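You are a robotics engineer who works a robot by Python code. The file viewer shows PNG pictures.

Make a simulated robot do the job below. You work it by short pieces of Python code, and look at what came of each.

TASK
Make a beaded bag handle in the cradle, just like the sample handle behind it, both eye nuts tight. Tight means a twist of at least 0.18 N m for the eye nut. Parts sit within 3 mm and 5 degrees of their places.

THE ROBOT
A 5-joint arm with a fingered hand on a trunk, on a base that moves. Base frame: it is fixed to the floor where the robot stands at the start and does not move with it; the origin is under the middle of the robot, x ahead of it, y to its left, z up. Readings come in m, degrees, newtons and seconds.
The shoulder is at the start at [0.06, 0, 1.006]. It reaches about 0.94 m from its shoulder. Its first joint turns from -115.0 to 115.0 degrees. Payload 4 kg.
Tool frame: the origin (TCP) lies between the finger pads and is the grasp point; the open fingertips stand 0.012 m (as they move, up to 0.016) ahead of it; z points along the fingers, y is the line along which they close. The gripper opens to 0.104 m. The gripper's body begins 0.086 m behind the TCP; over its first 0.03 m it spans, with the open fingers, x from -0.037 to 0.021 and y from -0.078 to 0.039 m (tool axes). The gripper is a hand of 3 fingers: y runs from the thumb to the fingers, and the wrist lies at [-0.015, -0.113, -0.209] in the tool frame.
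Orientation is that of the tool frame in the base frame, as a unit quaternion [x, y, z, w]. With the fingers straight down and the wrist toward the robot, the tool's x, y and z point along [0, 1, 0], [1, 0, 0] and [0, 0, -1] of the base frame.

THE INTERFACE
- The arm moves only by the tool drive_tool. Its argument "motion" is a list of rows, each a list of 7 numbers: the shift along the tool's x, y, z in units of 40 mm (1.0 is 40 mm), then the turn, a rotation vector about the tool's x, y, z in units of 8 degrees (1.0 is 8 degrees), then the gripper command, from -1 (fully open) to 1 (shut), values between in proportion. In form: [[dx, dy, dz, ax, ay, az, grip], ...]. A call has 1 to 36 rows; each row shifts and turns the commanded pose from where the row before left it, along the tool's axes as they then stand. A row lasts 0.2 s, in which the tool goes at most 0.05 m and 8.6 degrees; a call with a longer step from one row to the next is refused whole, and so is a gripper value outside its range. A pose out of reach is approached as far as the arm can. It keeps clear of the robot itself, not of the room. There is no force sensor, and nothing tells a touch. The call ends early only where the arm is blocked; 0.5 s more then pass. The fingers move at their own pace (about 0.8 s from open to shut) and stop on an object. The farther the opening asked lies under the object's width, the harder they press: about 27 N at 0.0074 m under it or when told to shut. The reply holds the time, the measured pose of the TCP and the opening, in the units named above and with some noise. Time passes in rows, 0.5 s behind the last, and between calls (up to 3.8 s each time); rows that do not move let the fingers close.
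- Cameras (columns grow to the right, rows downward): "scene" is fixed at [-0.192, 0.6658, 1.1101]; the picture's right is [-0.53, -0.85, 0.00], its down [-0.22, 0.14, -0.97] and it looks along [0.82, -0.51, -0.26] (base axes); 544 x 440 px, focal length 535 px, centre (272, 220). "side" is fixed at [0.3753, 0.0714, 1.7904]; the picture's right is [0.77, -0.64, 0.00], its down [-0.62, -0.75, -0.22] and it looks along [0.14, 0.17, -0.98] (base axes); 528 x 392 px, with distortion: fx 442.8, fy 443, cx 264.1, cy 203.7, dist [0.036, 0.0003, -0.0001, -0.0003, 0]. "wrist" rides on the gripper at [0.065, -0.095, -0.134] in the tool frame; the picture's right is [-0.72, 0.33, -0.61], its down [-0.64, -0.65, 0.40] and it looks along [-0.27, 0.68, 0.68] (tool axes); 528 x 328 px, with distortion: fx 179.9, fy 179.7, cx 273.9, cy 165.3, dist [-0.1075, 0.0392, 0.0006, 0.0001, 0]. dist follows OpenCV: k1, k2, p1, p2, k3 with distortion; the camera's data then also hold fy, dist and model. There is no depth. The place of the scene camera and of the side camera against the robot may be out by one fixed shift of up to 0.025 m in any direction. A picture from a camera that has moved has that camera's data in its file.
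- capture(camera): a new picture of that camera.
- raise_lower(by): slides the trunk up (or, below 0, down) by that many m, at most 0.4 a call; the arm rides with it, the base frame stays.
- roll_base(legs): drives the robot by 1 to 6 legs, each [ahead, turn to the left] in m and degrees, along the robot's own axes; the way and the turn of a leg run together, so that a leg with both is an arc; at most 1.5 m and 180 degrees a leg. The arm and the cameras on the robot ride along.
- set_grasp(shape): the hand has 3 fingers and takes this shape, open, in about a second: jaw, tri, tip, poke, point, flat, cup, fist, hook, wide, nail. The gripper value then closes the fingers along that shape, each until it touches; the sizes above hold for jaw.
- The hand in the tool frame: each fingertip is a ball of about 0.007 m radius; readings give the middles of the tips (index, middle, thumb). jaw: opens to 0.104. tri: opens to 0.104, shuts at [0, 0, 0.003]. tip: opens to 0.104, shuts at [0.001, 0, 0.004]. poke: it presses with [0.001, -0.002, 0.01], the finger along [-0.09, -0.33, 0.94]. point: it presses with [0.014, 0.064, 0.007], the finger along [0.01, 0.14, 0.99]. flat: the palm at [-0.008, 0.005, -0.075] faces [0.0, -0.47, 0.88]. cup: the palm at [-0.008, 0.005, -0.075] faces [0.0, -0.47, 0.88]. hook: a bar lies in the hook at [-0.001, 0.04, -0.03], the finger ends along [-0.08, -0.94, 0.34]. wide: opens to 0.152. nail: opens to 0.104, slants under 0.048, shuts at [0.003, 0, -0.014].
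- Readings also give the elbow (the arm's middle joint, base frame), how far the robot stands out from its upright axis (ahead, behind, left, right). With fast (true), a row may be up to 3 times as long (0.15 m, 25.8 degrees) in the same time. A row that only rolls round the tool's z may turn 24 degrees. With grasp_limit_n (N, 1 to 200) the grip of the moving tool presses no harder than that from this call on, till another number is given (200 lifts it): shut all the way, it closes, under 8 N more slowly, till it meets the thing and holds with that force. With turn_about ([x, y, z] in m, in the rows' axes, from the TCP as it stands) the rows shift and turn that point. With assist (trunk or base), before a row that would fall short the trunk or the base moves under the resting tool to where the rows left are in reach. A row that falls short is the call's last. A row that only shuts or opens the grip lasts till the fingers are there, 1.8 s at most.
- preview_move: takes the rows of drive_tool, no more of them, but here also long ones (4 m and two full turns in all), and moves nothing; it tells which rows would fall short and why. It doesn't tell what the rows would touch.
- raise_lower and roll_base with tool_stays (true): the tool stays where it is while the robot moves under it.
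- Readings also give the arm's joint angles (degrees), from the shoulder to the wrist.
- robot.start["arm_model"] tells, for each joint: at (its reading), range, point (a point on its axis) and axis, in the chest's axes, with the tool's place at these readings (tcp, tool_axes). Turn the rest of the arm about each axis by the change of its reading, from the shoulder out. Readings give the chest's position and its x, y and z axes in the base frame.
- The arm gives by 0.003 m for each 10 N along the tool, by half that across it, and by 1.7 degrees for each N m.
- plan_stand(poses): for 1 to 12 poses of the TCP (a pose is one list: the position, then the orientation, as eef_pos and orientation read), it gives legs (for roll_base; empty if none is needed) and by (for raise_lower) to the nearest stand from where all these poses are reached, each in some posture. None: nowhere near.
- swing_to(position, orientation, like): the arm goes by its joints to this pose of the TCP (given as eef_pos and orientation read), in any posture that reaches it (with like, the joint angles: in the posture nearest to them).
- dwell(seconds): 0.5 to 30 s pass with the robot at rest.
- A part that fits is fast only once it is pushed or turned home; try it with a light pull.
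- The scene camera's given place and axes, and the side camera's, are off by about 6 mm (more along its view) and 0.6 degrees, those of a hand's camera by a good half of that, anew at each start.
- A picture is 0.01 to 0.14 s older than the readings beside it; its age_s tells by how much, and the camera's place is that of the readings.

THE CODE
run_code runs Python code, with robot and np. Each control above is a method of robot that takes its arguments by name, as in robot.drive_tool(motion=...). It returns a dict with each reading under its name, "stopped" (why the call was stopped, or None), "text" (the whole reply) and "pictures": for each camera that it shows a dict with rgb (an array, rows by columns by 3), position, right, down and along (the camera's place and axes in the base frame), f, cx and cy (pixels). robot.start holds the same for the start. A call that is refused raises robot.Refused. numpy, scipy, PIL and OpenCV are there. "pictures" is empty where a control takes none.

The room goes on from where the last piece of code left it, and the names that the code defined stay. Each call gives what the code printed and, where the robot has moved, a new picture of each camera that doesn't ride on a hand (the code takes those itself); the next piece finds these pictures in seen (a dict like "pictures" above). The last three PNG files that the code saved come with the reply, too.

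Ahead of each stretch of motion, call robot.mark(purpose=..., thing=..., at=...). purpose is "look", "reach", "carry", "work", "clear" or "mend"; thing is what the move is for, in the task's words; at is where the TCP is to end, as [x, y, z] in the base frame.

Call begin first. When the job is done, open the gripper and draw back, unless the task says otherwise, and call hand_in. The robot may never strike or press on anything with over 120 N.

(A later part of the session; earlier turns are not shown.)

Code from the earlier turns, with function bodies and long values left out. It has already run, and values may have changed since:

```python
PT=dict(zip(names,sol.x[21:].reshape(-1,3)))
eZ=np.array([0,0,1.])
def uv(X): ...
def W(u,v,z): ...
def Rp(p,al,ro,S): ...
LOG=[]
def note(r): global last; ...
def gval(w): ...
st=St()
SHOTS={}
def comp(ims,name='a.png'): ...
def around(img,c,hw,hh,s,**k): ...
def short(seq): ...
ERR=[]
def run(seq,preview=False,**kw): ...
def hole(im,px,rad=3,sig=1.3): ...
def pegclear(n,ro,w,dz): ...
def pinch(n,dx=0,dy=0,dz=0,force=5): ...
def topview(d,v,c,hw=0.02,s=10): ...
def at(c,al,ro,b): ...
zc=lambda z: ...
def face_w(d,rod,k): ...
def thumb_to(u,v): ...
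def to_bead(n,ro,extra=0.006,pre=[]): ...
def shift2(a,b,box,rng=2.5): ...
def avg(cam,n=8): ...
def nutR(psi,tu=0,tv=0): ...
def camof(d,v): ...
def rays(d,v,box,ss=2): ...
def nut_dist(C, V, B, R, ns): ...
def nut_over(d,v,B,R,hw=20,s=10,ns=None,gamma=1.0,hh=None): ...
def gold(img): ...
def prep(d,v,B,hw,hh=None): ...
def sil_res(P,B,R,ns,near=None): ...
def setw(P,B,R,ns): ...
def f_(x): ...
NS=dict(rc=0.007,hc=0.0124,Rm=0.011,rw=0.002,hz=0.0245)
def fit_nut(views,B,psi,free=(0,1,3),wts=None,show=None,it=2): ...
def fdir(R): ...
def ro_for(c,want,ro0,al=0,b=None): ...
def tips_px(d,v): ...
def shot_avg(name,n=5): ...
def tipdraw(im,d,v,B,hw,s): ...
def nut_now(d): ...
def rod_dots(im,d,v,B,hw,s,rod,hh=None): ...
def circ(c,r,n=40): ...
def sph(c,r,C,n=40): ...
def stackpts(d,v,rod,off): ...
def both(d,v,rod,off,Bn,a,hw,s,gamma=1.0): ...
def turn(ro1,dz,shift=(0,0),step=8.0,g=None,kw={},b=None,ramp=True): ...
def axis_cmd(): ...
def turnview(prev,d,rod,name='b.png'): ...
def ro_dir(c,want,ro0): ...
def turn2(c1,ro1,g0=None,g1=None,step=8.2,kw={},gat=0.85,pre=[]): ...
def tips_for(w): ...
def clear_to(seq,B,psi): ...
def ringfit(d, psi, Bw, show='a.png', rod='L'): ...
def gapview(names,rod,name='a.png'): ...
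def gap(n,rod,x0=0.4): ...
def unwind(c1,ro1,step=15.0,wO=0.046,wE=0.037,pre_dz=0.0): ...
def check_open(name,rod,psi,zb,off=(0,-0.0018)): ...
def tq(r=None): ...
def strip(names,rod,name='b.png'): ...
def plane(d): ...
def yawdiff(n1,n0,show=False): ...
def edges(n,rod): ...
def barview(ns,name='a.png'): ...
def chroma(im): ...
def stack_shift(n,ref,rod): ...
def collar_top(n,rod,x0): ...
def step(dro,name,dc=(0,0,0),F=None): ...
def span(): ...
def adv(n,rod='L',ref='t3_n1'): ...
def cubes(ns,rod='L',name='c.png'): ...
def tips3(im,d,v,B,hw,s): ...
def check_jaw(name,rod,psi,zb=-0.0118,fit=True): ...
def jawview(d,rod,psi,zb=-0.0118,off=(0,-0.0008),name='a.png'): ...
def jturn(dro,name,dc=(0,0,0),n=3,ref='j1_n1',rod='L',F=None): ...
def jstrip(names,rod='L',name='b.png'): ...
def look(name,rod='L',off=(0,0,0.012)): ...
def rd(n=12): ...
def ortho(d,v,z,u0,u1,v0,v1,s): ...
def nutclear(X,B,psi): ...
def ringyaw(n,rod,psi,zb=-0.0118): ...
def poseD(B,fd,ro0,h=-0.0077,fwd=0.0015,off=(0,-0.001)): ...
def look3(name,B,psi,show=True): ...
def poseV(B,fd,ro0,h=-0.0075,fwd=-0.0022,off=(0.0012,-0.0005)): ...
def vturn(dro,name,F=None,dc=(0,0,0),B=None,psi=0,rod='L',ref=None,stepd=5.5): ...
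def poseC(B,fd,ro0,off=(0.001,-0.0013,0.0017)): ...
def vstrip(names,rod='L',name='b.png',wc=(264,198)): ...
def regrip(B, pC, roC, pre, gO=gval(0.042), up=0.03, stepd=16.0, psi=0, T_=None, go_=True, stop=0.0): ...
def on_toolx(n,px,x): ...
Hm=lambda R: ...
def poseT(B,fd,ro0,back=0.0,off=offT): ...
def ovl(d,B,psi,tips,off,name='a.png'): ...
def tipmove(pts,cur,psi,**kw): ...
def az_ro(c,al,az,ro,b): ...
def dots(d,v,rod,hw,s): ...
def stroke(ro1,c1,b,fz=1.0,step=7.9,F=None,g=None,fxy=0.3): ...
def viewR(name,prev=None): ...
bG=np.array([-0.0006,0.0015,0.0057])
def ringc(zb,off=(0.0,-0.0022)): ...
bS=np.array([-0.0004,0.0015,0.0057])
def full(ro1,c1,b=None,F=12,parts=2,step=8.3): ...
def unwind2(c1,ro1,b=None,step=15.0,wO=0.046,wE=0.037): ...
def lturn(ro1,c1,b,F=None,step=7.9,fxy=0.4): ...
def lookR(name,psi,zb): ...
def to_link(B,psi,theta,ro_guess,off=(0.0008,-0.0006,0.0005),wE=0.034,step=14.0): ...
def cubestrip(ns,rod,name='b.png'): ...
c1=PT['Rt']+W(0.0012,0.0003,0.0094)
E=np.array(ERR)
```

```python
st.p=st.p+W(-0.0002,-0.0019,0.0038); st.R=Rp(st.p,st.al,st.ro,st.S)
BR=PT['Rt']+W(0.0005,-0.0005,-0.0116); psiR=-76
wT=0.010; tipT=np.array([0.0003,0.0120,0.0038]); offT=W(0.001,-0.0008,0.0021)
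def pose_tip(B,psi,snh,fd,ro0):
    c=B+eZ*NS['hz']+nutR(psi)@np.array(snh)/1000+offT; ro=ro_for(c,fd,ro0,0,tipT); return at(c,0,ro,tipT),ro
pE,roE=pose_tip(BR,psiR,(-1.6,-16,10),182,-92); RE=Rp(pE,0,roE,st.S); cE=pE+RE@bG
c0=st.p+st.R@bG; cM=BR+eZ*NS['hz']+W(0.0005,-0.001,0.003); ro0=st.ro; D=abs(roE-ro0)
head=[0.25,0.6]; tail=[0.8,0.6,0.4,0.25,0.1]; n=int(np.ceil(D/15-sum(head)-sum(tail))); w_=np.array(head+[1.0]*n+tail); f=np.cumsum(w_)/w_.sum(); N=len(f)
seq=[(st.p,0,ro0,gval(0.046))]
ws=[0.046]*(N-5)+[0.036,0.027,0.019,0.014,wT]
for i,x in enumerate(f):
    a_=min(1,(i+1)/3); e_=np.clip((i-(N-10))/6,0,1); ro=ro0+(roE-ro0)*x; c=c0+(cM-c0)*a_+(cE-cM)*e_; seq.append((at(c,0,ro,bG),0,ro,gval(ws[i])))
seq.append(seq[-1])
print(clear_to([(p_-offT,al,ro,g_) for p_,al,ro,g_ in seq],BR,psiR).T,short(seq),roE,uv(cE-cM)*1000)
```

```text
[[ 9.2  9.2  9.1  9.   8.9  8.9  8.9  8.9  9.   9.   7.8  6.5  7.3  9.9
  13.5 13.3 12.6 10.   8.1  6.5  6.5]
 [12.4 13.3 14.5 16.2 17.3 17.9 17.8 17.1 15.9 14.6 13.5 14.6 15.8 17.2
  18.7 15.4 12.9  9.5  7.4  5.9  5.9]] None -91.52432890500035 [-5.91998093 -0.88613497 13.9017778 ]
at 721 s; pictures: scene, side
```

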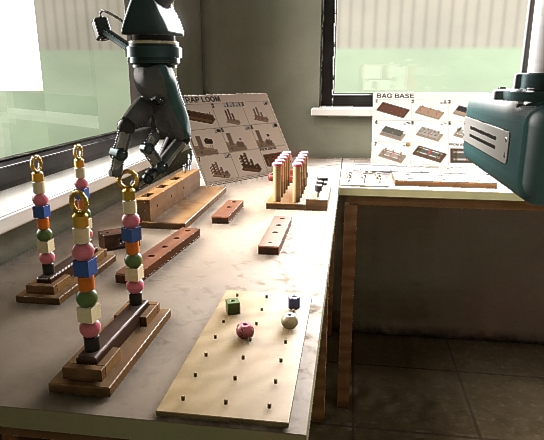

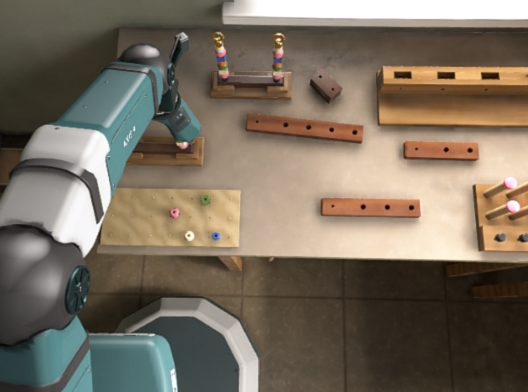

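```python
robot.mark(purpose="reach",thing="second eye nut",at=pE.tolist())
r=run(seq,fast=True); tq()
def lookR(name,psi,zb=-0.0116):
    B=PT['Rt']+W(0.0005,-0.0005,zb)
    d=look3(name,B,psi); print('shift L,R',[np.round(stack_shift(name,'rodR',r_),2) for r_ in 'LR']); return d
d=lookR('b0',psiR)
Bf,a_=fit_nut([(d,'wrist',20),(d,'side',12)],BR,psiR)
```

```text
t 726.7 uvz [0.0458 0.6659 1.0012] open 0.0124 q [-90.3, 51.9, 0.0, 67.2, 0.0, 60.5, -91.3] stop None
  err mm [-1.8  1.7 -1.3] deg [ 0.31  0.03 -0.13] rows 21 tips [[0.001, 0.0113, 0.0036], [-0.0089, -0.0042, -0.0464], [0.001, -0.0135, 0.0026]]
  yaw lag -0.13  q5 lag -0.22  span 24.8  tips x 1.0 1.0  fingers dir -178.0
tips in ring frame (s,n,h) [[-1.9, -16.3, 11.4], [-15.3, -31.5, 60.6], [2.1, 2.5, 27.1]] axis in tool (readings) [-0.5 10.2 29.3]
shift L,R [array([-0.17, -0.91]), array([-0.45,  0.65])]
nut [0.0562 0.6623 0.9557] yaw,tilt [-49.3   0.    0. ] mse 0.436
at 727 s; pictures: scene, side, a.png
```

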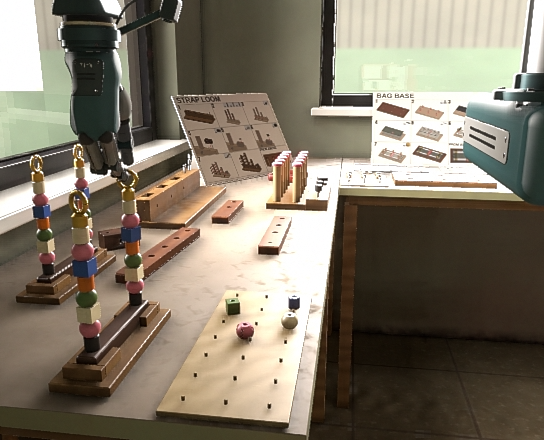

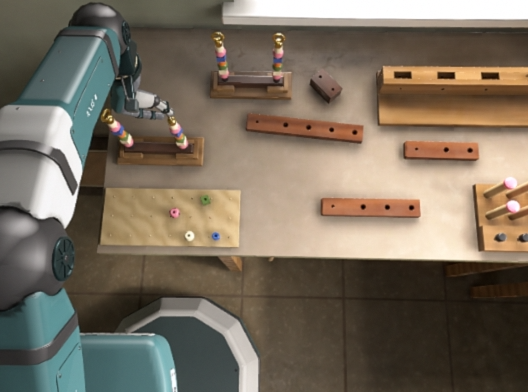

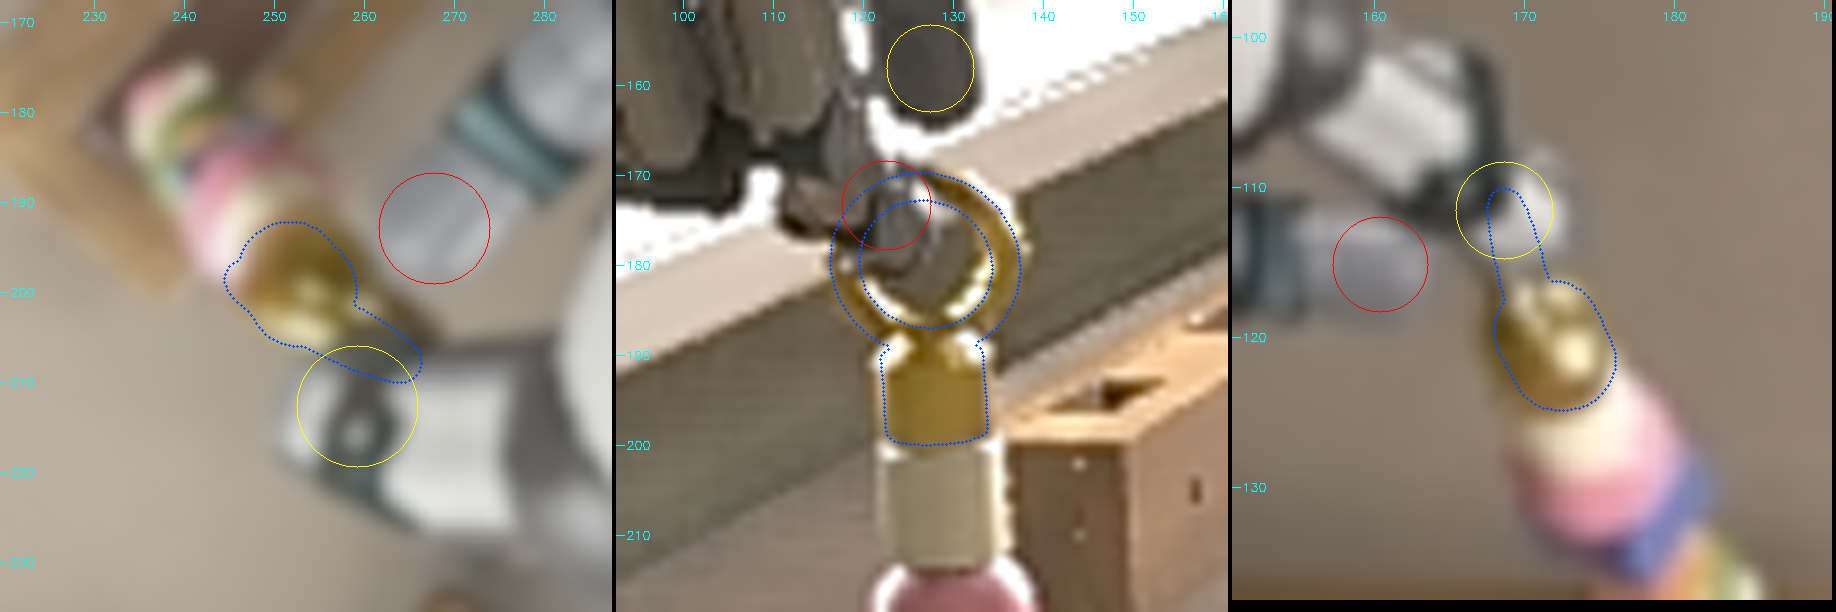

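```python
seq=tipmove([(-1.1,-14.5,8.1),(-0.7,-11.3,6.1),(-0.4,-8.6,4.6),(-0.3,-7.6,4.1)],(-1.3,-16.3,9.2),psiR)
robot.mark(purpose="reach",thing="second eye nut",at=seq[-1][0].tolist())
r=run(seq); tq(); d=lookR('b1',psiR)
```

```text
t 727.8 uvz [0.0551 0.6657 0.9965] open 0.0089 q [-89.5, 52.5, 0.0, 66.8, 0.0, 60.3, -91.5] stop None
  err mm [-1.2  0.4 -0.9] deg [ 0.32 -0.02  0.16] rows 4 tips [[0.001, 0.0125, 0.0042], [-0.0089, -0.0042, -0.0464], [-0.0003, -0.0126, 0.0031]]
  yaw lag 0.16  q5 lag -0.02  span 25.1  tips x 1.0 -0.3  fingers dir -178.8
tips in ring frame (s,n,h) [[0.3, -7.9, 5.5], [-13.2, -22.4, 55.9], [3.3, 11.3, 21.4]] axis in tool (readings) [-1.  14.8 19.9]
shift L,R [array([ 0.06, -1.92]), array([-0.36, -0.58])]
at 728 s; pictures: scene, side, a.png
```

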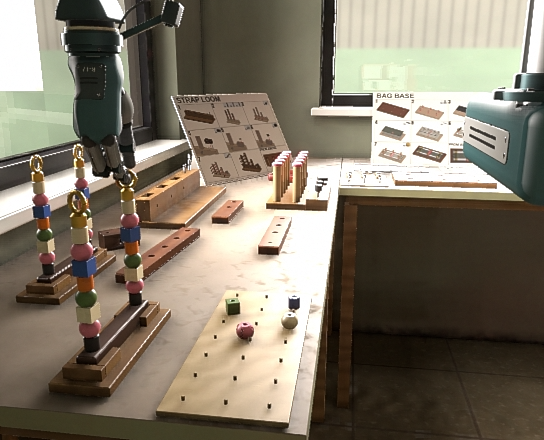

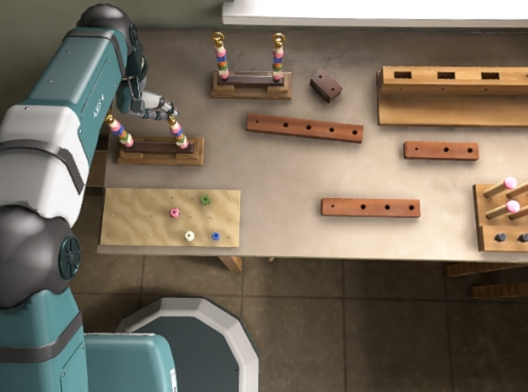

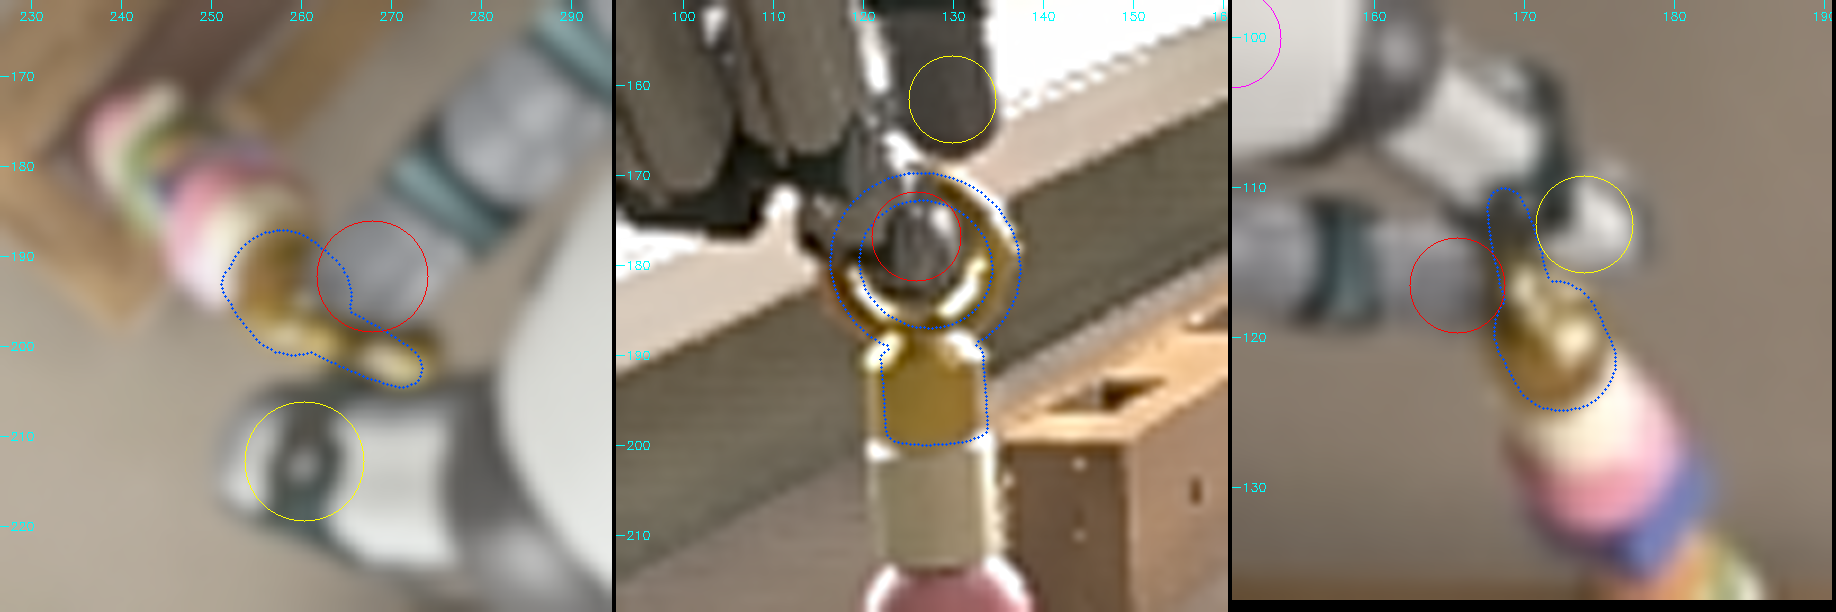

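```python
seq=tipmove([(-0.3,-5.8,3.5),(-0.5,-3.4,2.4),(-0.6,-1.2,1.4),(-0.6,0.0,1.0)],(-0.2,-7.5,4.3),psiR)
robot.mark(purpose="reach",thing="second eye nut",at=seq[-1][0].tolist())
r=run(seq); tq(); d=lookR('b2',psiR)
comp([around(SHOTS[n]['wrist'],(268,191),18,18,12,gamma=0.7) for n in['f4','f5','b2']],'b.png')
```

```text
t 728.9 uvz [0.0602 0.6673 0.9933] open 0.0089 q [-88.9, 53.3, 0.0, 65.9, 0.0, 60.5, -91.2] stop None
  err mm [-3.3 -0.2 -0.8] deg [ 0.3   0.11 -0.09] rows 4 tips [[0.0008, 0.0109, 0.0044], [-0.0089, -0.0042, -0.0464], [-0.0003, -0.0126, 0.0031]]
  yaw lag -0.09  q5 lag -0.32  span 23.5  tips x 0.8 -0.3  fingers dir -179.5
tips in ring frame (s,n,h) [[-0.0, -1.2, 3.1], [-13.8, -16.9, 52.7], [3.1, 16.6, 18.2]] axis in tool (readings) [ 0.5 17.  14.3]
shift L,R [array([ 3.87, -0.67]), array([ 0.8 , -0.37])]
at 729 s; pictures: scene, side, a.png, b.png
```

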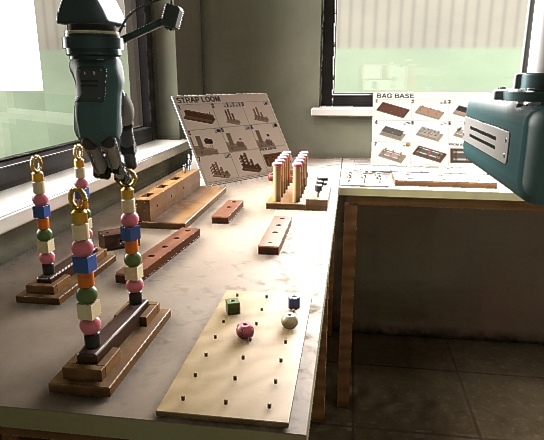

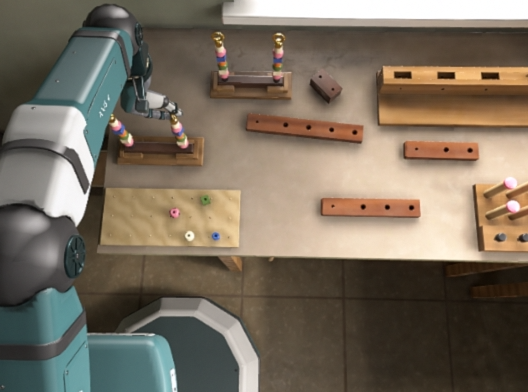

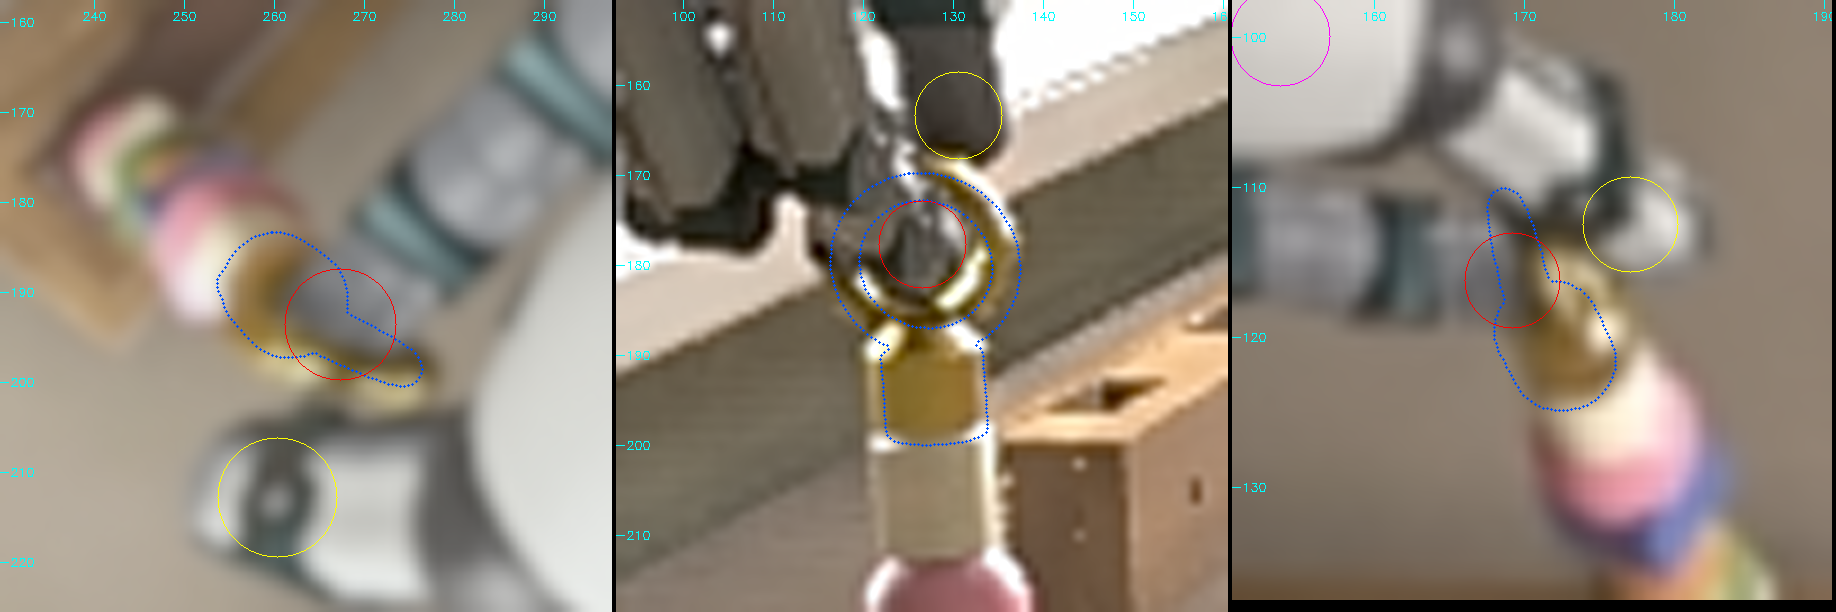

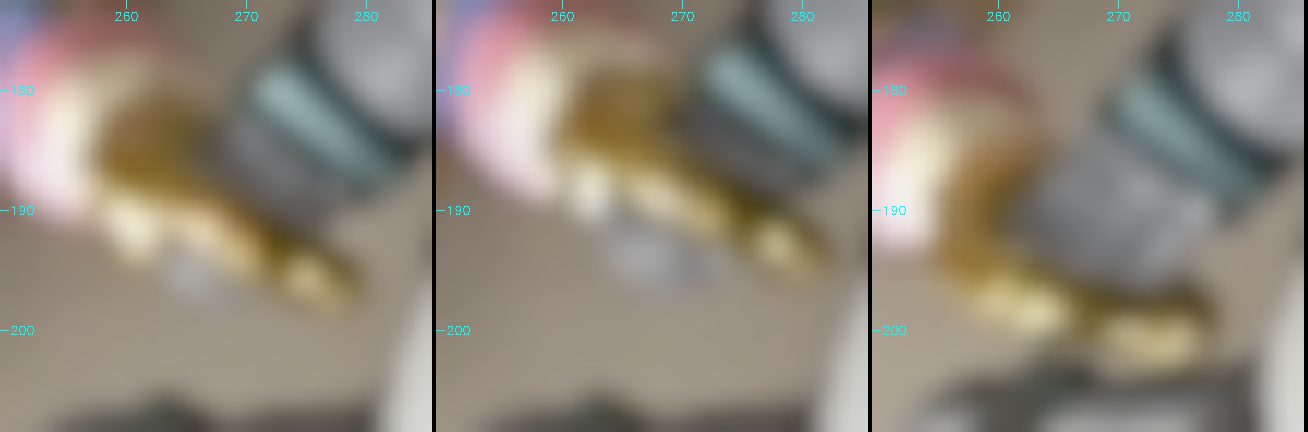

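```python
seq=tipmove([(0,0,-0.8),(0,0,-1.6),(0,0,-2.2),(0,0,-2.4)],(0,0,0),psiR)
robot.mark(purpose="reach",thing="second eye nut",at=seq[-1][0].tolist())
r=run(seq); tq(); d=lookR('b3',psiR)
comp([around(SHOTS[n]['wrist'],(268,191),18,18,12,gamma=0.7) for n in['f4','b2','b3']],'b.png')
```

```text
t 730.2 uvz [0.0625 0.6683 0.9914] open 0.0098 q [-88.8, 53.5, 0.0, 65.7, 0.0, 60.5, -91.2] stop None
  err mm [-1.   0.8 -0.3] deg [ 0.31  0.03 -0.25] rows 4 tips [[0.0003, 0.0095, 0.0036], [-0.0089, -0.0042, -0.0464], [-0.0003, -0.0126, 0.0031]]
  yaw lag -0.25  q5 lag -0.32  span 22.1  tips x 0.3 -0.3  fingers dir -179.5
tips in ring frame (s,n,h) [[-0.8, 2.0, 2.6], [-14.2, -14.4, 50.8], [2.7, 19.0, 16.3]] axis in tool (readings) [ 1.6 17.6 11.4]
shift L,R [array([ 5.  , -0.24]), array([ 1.29, -0.02])]
at 730 s; pictures: scene, side, a.png, b.png
```

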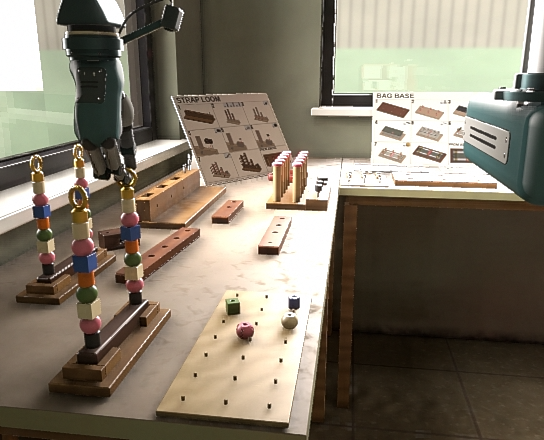

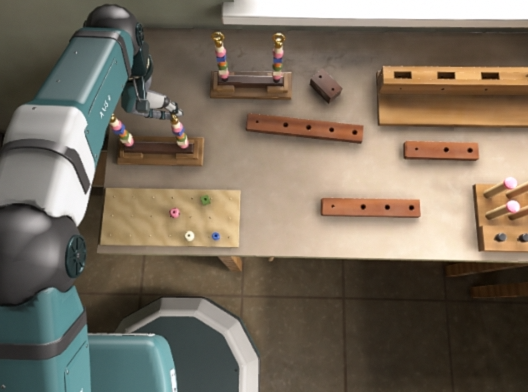

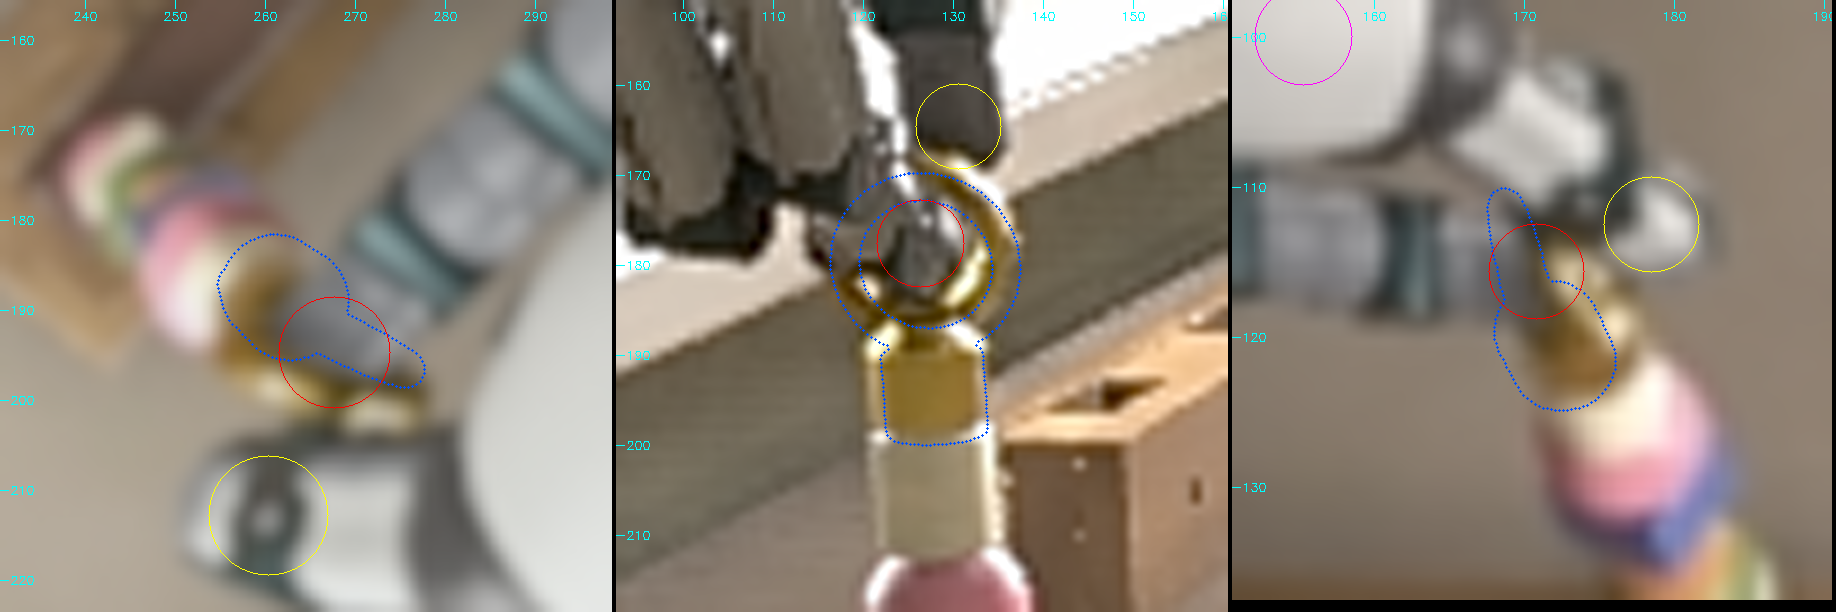

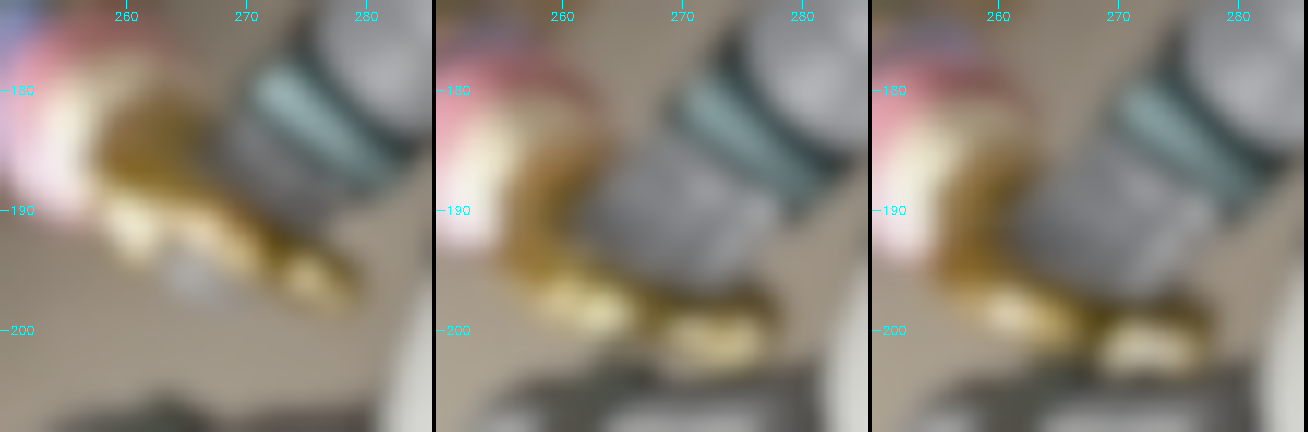

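```python
seq=tipmove([(0,0,1.2),(0,0,2.4),(0,0,3.3),(0,0,3.9),(0,0,4.1)],(0,0,0),psiR)
robot.mark(purpose="mend",thing="second eye nut",at=seq[-1][0].tolist())
r=run(seq); tq(); d=lookR('b4',psiR)
comp([around(SHOTS[n]['wrist'],(268,191),18,18,12,gamma=0.7) for n in['f4','b3','b4']],'b.png')
```

```text
t 731.4 uvz [0.0615 0.6691 0.9968] open 0.0101 q [-88.8, 53.2, 0.0, 65.7, 0.0, 60.8, -91.2] stop None
  err mm [-2.   1.6  1. ] deg [ 0.31  0.03 -0.25] rows 5 tips [[-0.0005, 0.0144, 0.0039], [-0.0089, -0.0042, -0.0464], [-0.0003, -0.0126, 0.0031]]
  yaw lag -0.25  q5 lag -0.32  span 27.0  tips x -0.5 -0.3  fingers dir -179.5
tips in ring frame (s,n,h) [[-3.4, -2.1, 4.9], [-15.2, -15.2, 56.2], [1.7, 18.3, 21.7]] axis in tool (readings) [ 2.3 20.1 16.3]
shift L,R [array([ 1.84, -1.98]), array([ 0.51, -1.8 ])]
at 731 s; pictures: scene, side, a.png, b.png
```

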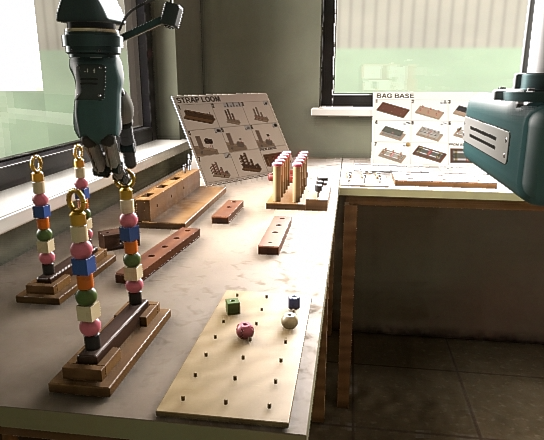

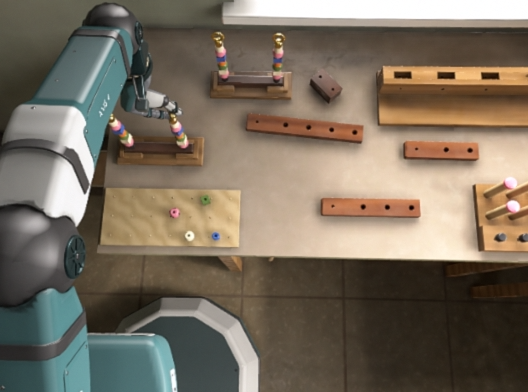

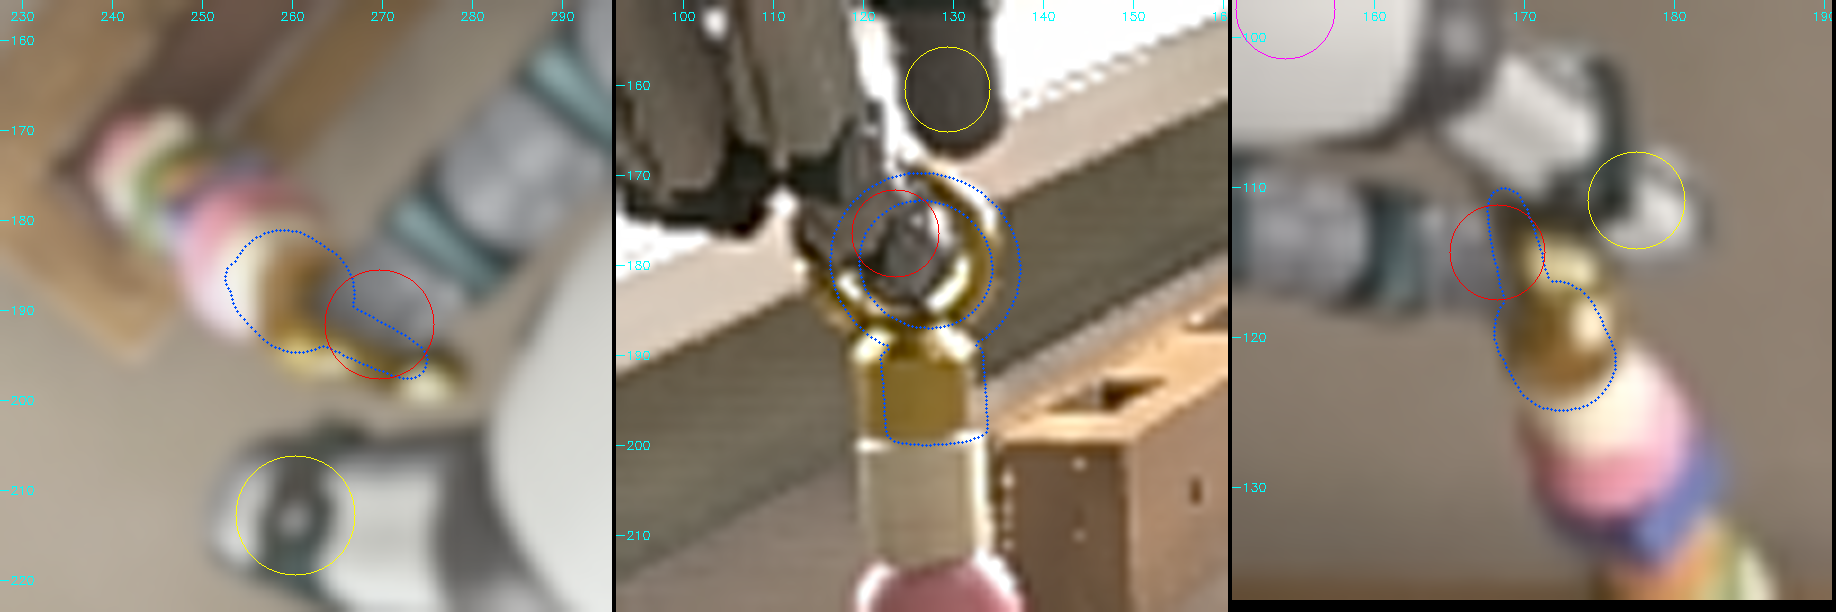

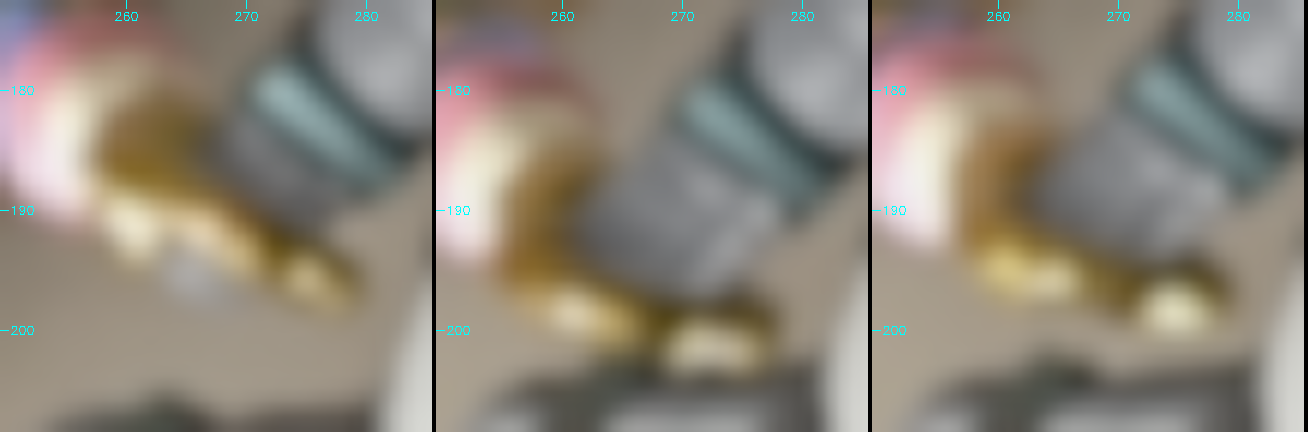

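```python
s1=tipmove([(0.8,-2.0,-1.2),(1.7,-4.8,-2.8),(2.2,-6.6,-3.8),(2.2,-6.8,-4.0)],(0,0,0),psiR)
seq=[(s[0],0,st.ro,g_) for s,g_ in zip(s1,[gval(0.006),1.0,1.0,1.0])]
robot.mark(purpose="work",thing="second eye nut",at=seq[-1][0].tolist())
r=run(seq,grasp_limit_n=18); tq(); d=lookR('b5',psiR)
comp([around(SHOTS[n]['wrist'],(268,194),18,18,12,gamma=0.7) for n in['f4','b4','b5']],'b.png')
```

```text
t 732.7 uvz [0.055  0.6664 0.9889] open 0.0041 q [-89.4, 53.0, 0.0, 67.0, 0.0, 59.7, -91.1] stop None
  err mm [-2.4  2.7 -2.9] deg [ 0.24 -0.02 -0.3 ] rows 4 tips [[0.0026, 0.0001, -0.0007], [-0.009, -0.002, -0.0558], [-0.0065, 0.0027, -0.0017]]
  yaw lag -0.30  q5 lag -0.42  span -2.6  tips x 2.6 -6.5  fingers dir -178.9
tips in ring frame (s,n,h) [[2.7, -1.4, 9.2], [-15.7, -29.5, 54.5], [-6.8, -2.0, 8.5]] axis in tool (readings) [-0.3 10.2 13.9]
shift L,R [array([ 0.18, -1.44]), array([ 5.5 , -0.26])]
at 733 s; pictures: scene, side, a.png, b.png
```

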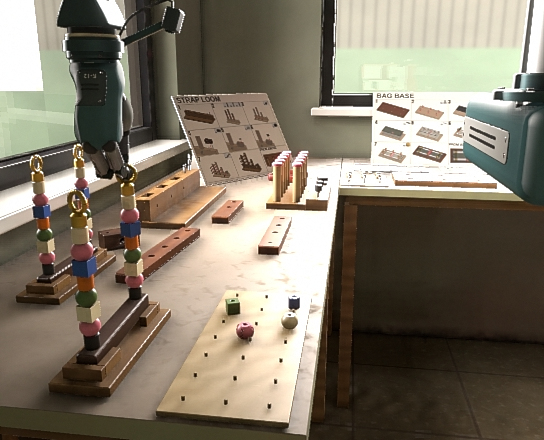

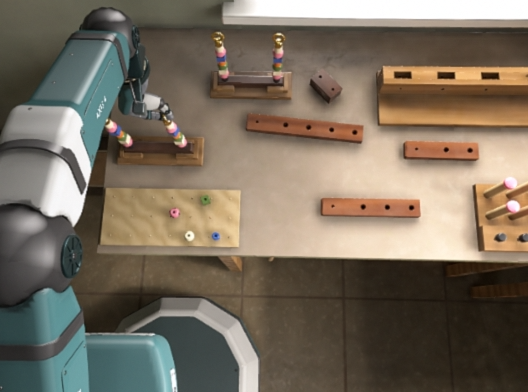

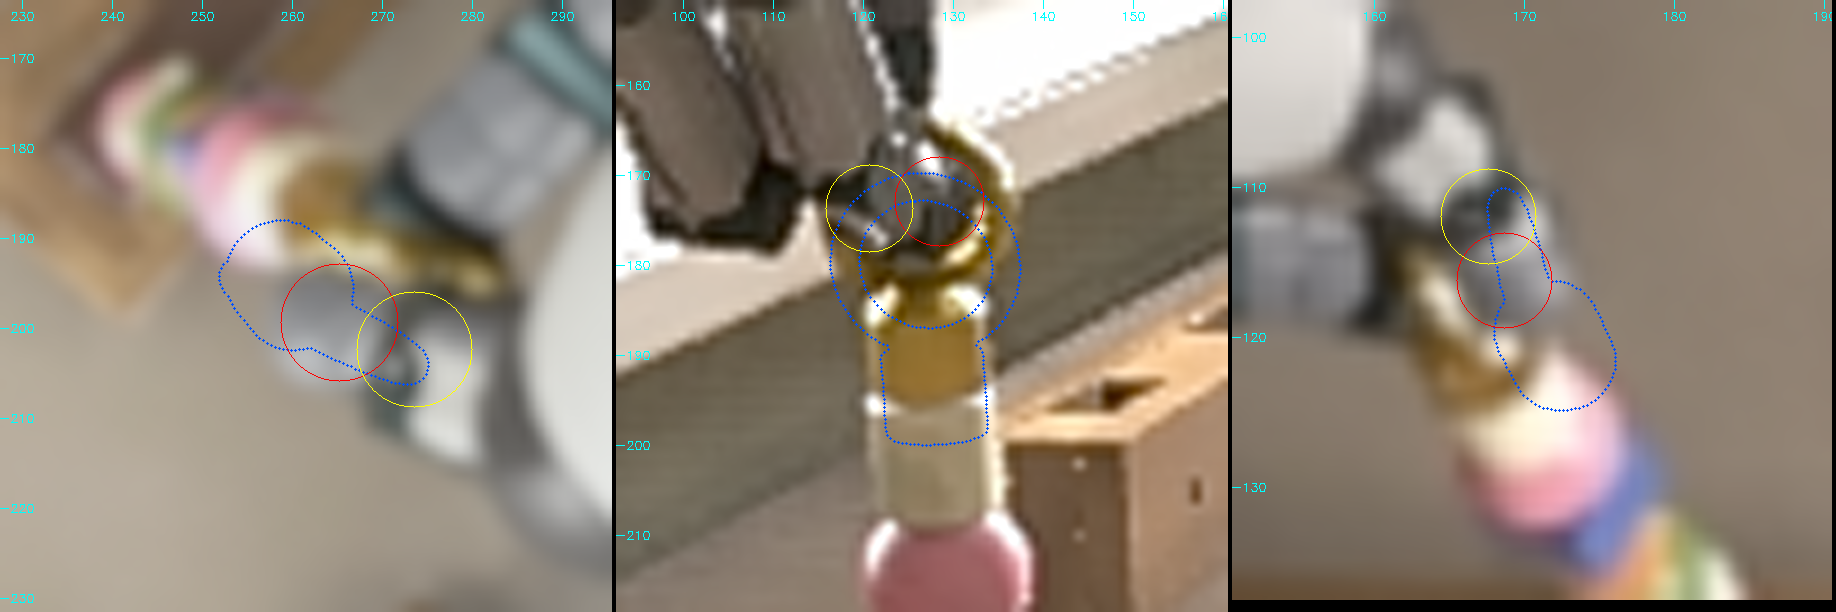

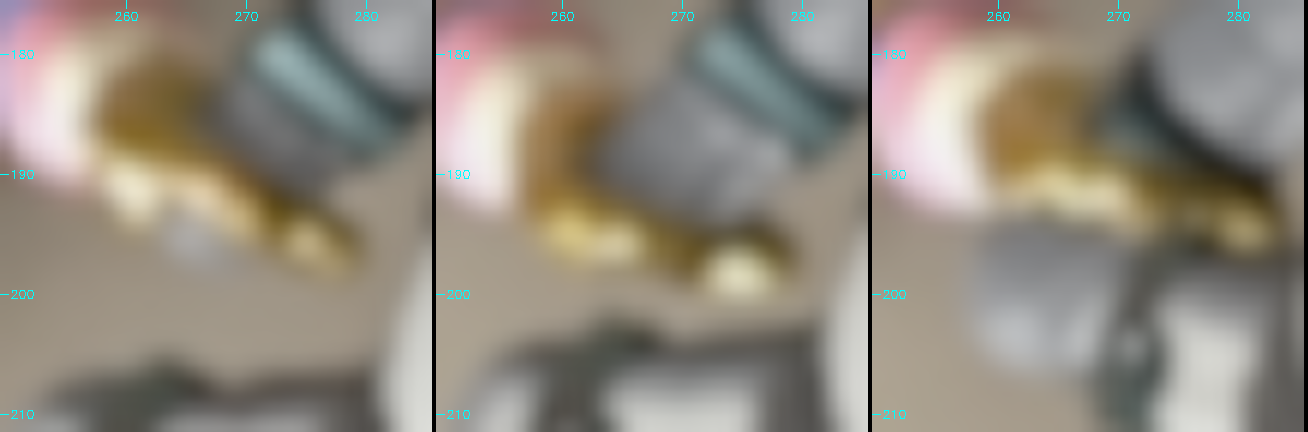

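```python
errT=W(-0.0013,0.0012,-0.0016)
ring_now=BR+eZ*NS['hz']+W(-0.0076,-0.0030,0.0052)
bZ=st.R.T@(ring_now-(st.p+errT)); cZ=BR+eZ*NS['hz']-errT; print(np.round(bZ*1000,1))
robot.mark(purpose="work",thing="second eye nut",at=at(cZ,0,70,bZ).tolist())
lturn(st.ro+30,cZ,bZ,step=6.0,fxy=0.7); d=lookR('b6',fdir(st.R)-90+28-180); cubes(['rodR','b0','b6'],'R')
```

```text
[ 1.   9.7 -1.2]
t 734.7 uvz [0.0625 0.6625 0.9844] open 0.0028 q [-87.5, 56.3, 0.0, 61.6, 0.0, 61.9, -61.3] stop None
  err mm [-1.9  0.5 -2.2] deg [ 0.1  -0.01 -0.27] rows 7 tips [[0.0028, -0.0006, 0.0007], [-0.0091, -0.0021, -0.0586], [-0.0058, 0.0015, -0.0005]]
  yaw lag -0.27  q5 lag -0.22  span -2.1  tips x 2.8 -5.8  fingers dir 149.3
tips in ring frame (s,n,h) [[6.7, 6.9, 4.0], [-20.0, -18.0, 52.3], [-2.0, 8.8, 3.7]] axis in tool (readings) [ 0.1 14.3  5.2]
shift L,R [array([ 1.87, -0.34]), array([2.63, 0.82])]
at 735 s; pictures: scene, side, a.png, c.png
```

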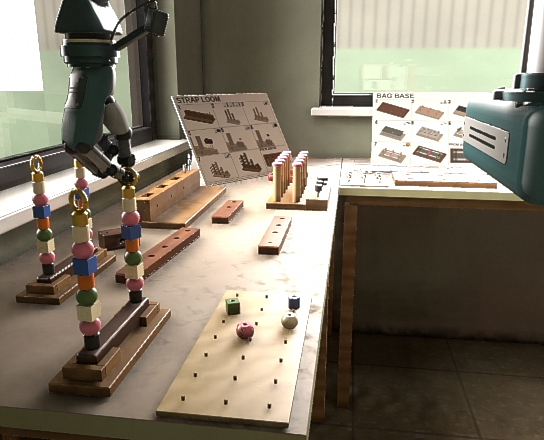

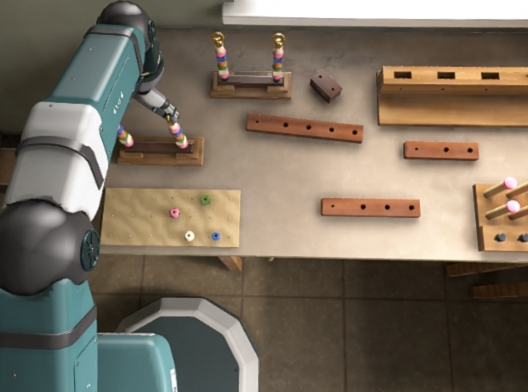

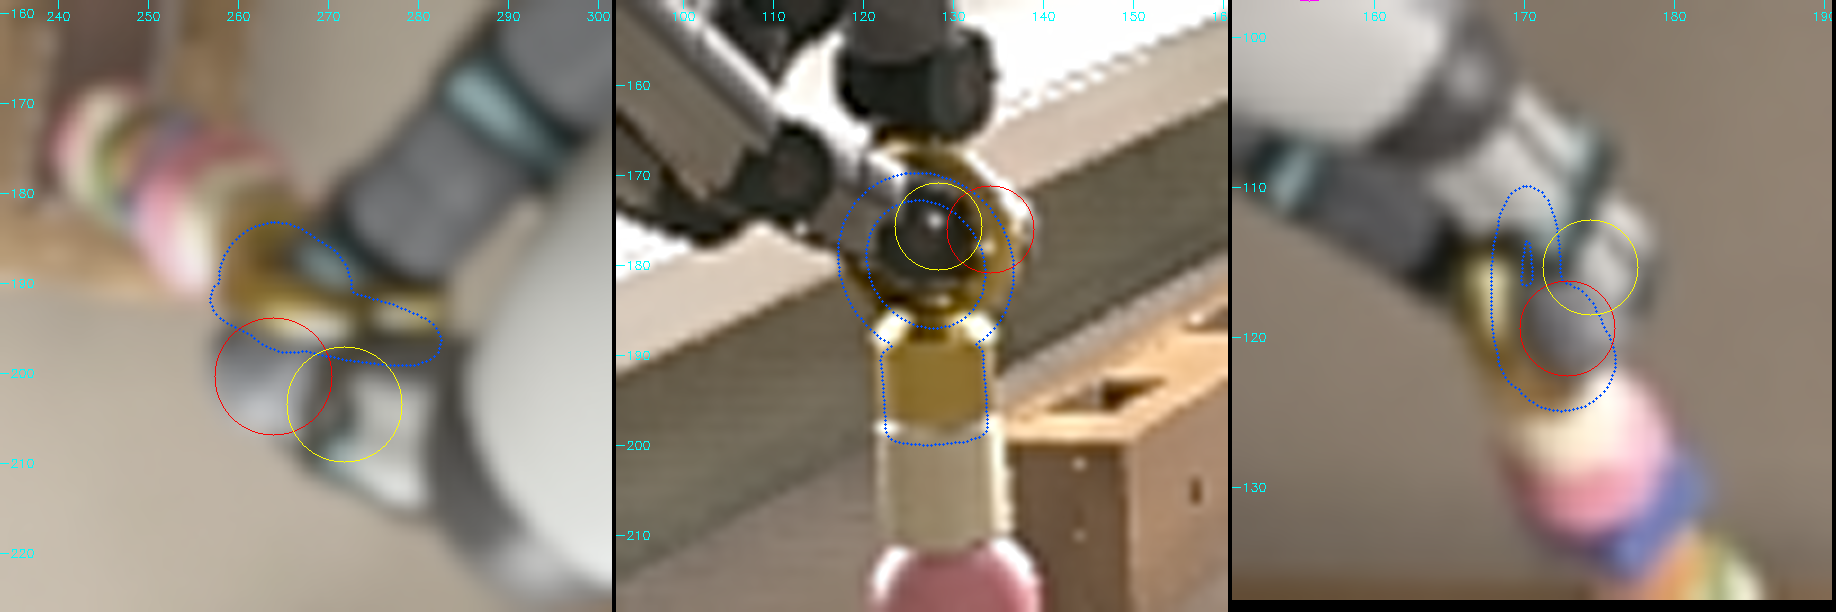

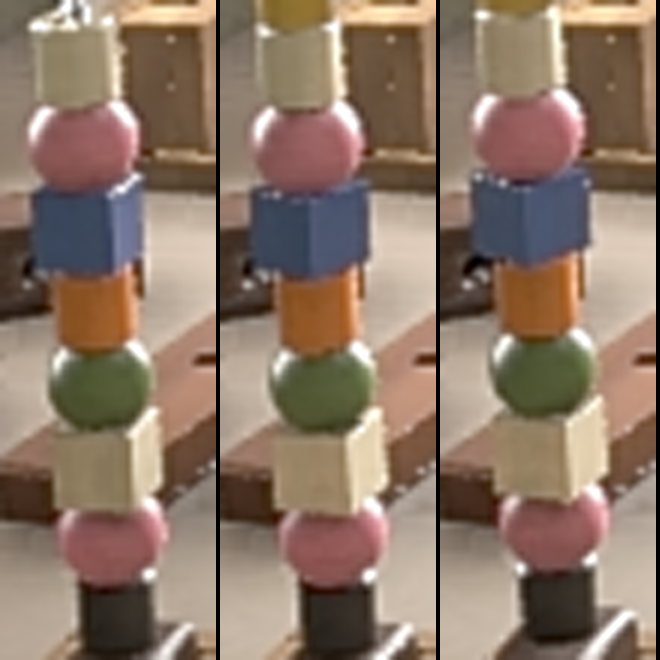

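```python
cZ=cZ-eZ*0.0029
lturn(st.ro+55,cZ,bZ,step=7.5,fxy=0.35); d=lookR('b7',fdir(st.R)-90+35-180); cubes(['rodR','b0','b6','b7'],'R')
```

```text
t 737.3 uvz [0.0574 0.6576 0.9834] open 0.0 q [-84.8, 56.5, 0.0, 61.5, 0.0, 61.5, -6.5] stop None
  err mm [-0.4  0.6 -0.3] deg [ 0.27 -0.06  0.09] rows 10 tips [[0.0043, -0.0026, -0.0003], [-0.0091, -0.0021, -0.0586], [-0.0028, 0.0031, -0.001]]
  yaw lag 0.09  q5 lag -0.02  span -5.7  tips x 4.3 -2.8  fingers dir 91.6
tips in ring frame (s,n,h) [[8.3, 7.7, 5.0], [-23.0, -13.7, 51.3], [-0.4, 7.7, 2.2]] axis in tool (readings) [ 1.9 14.4  3.9]
shift L,R [array([-0.15, -2.75]), array([ 0.91, -1.38])]
at 737 s; pictures: scene, side, a.png, c.png
```

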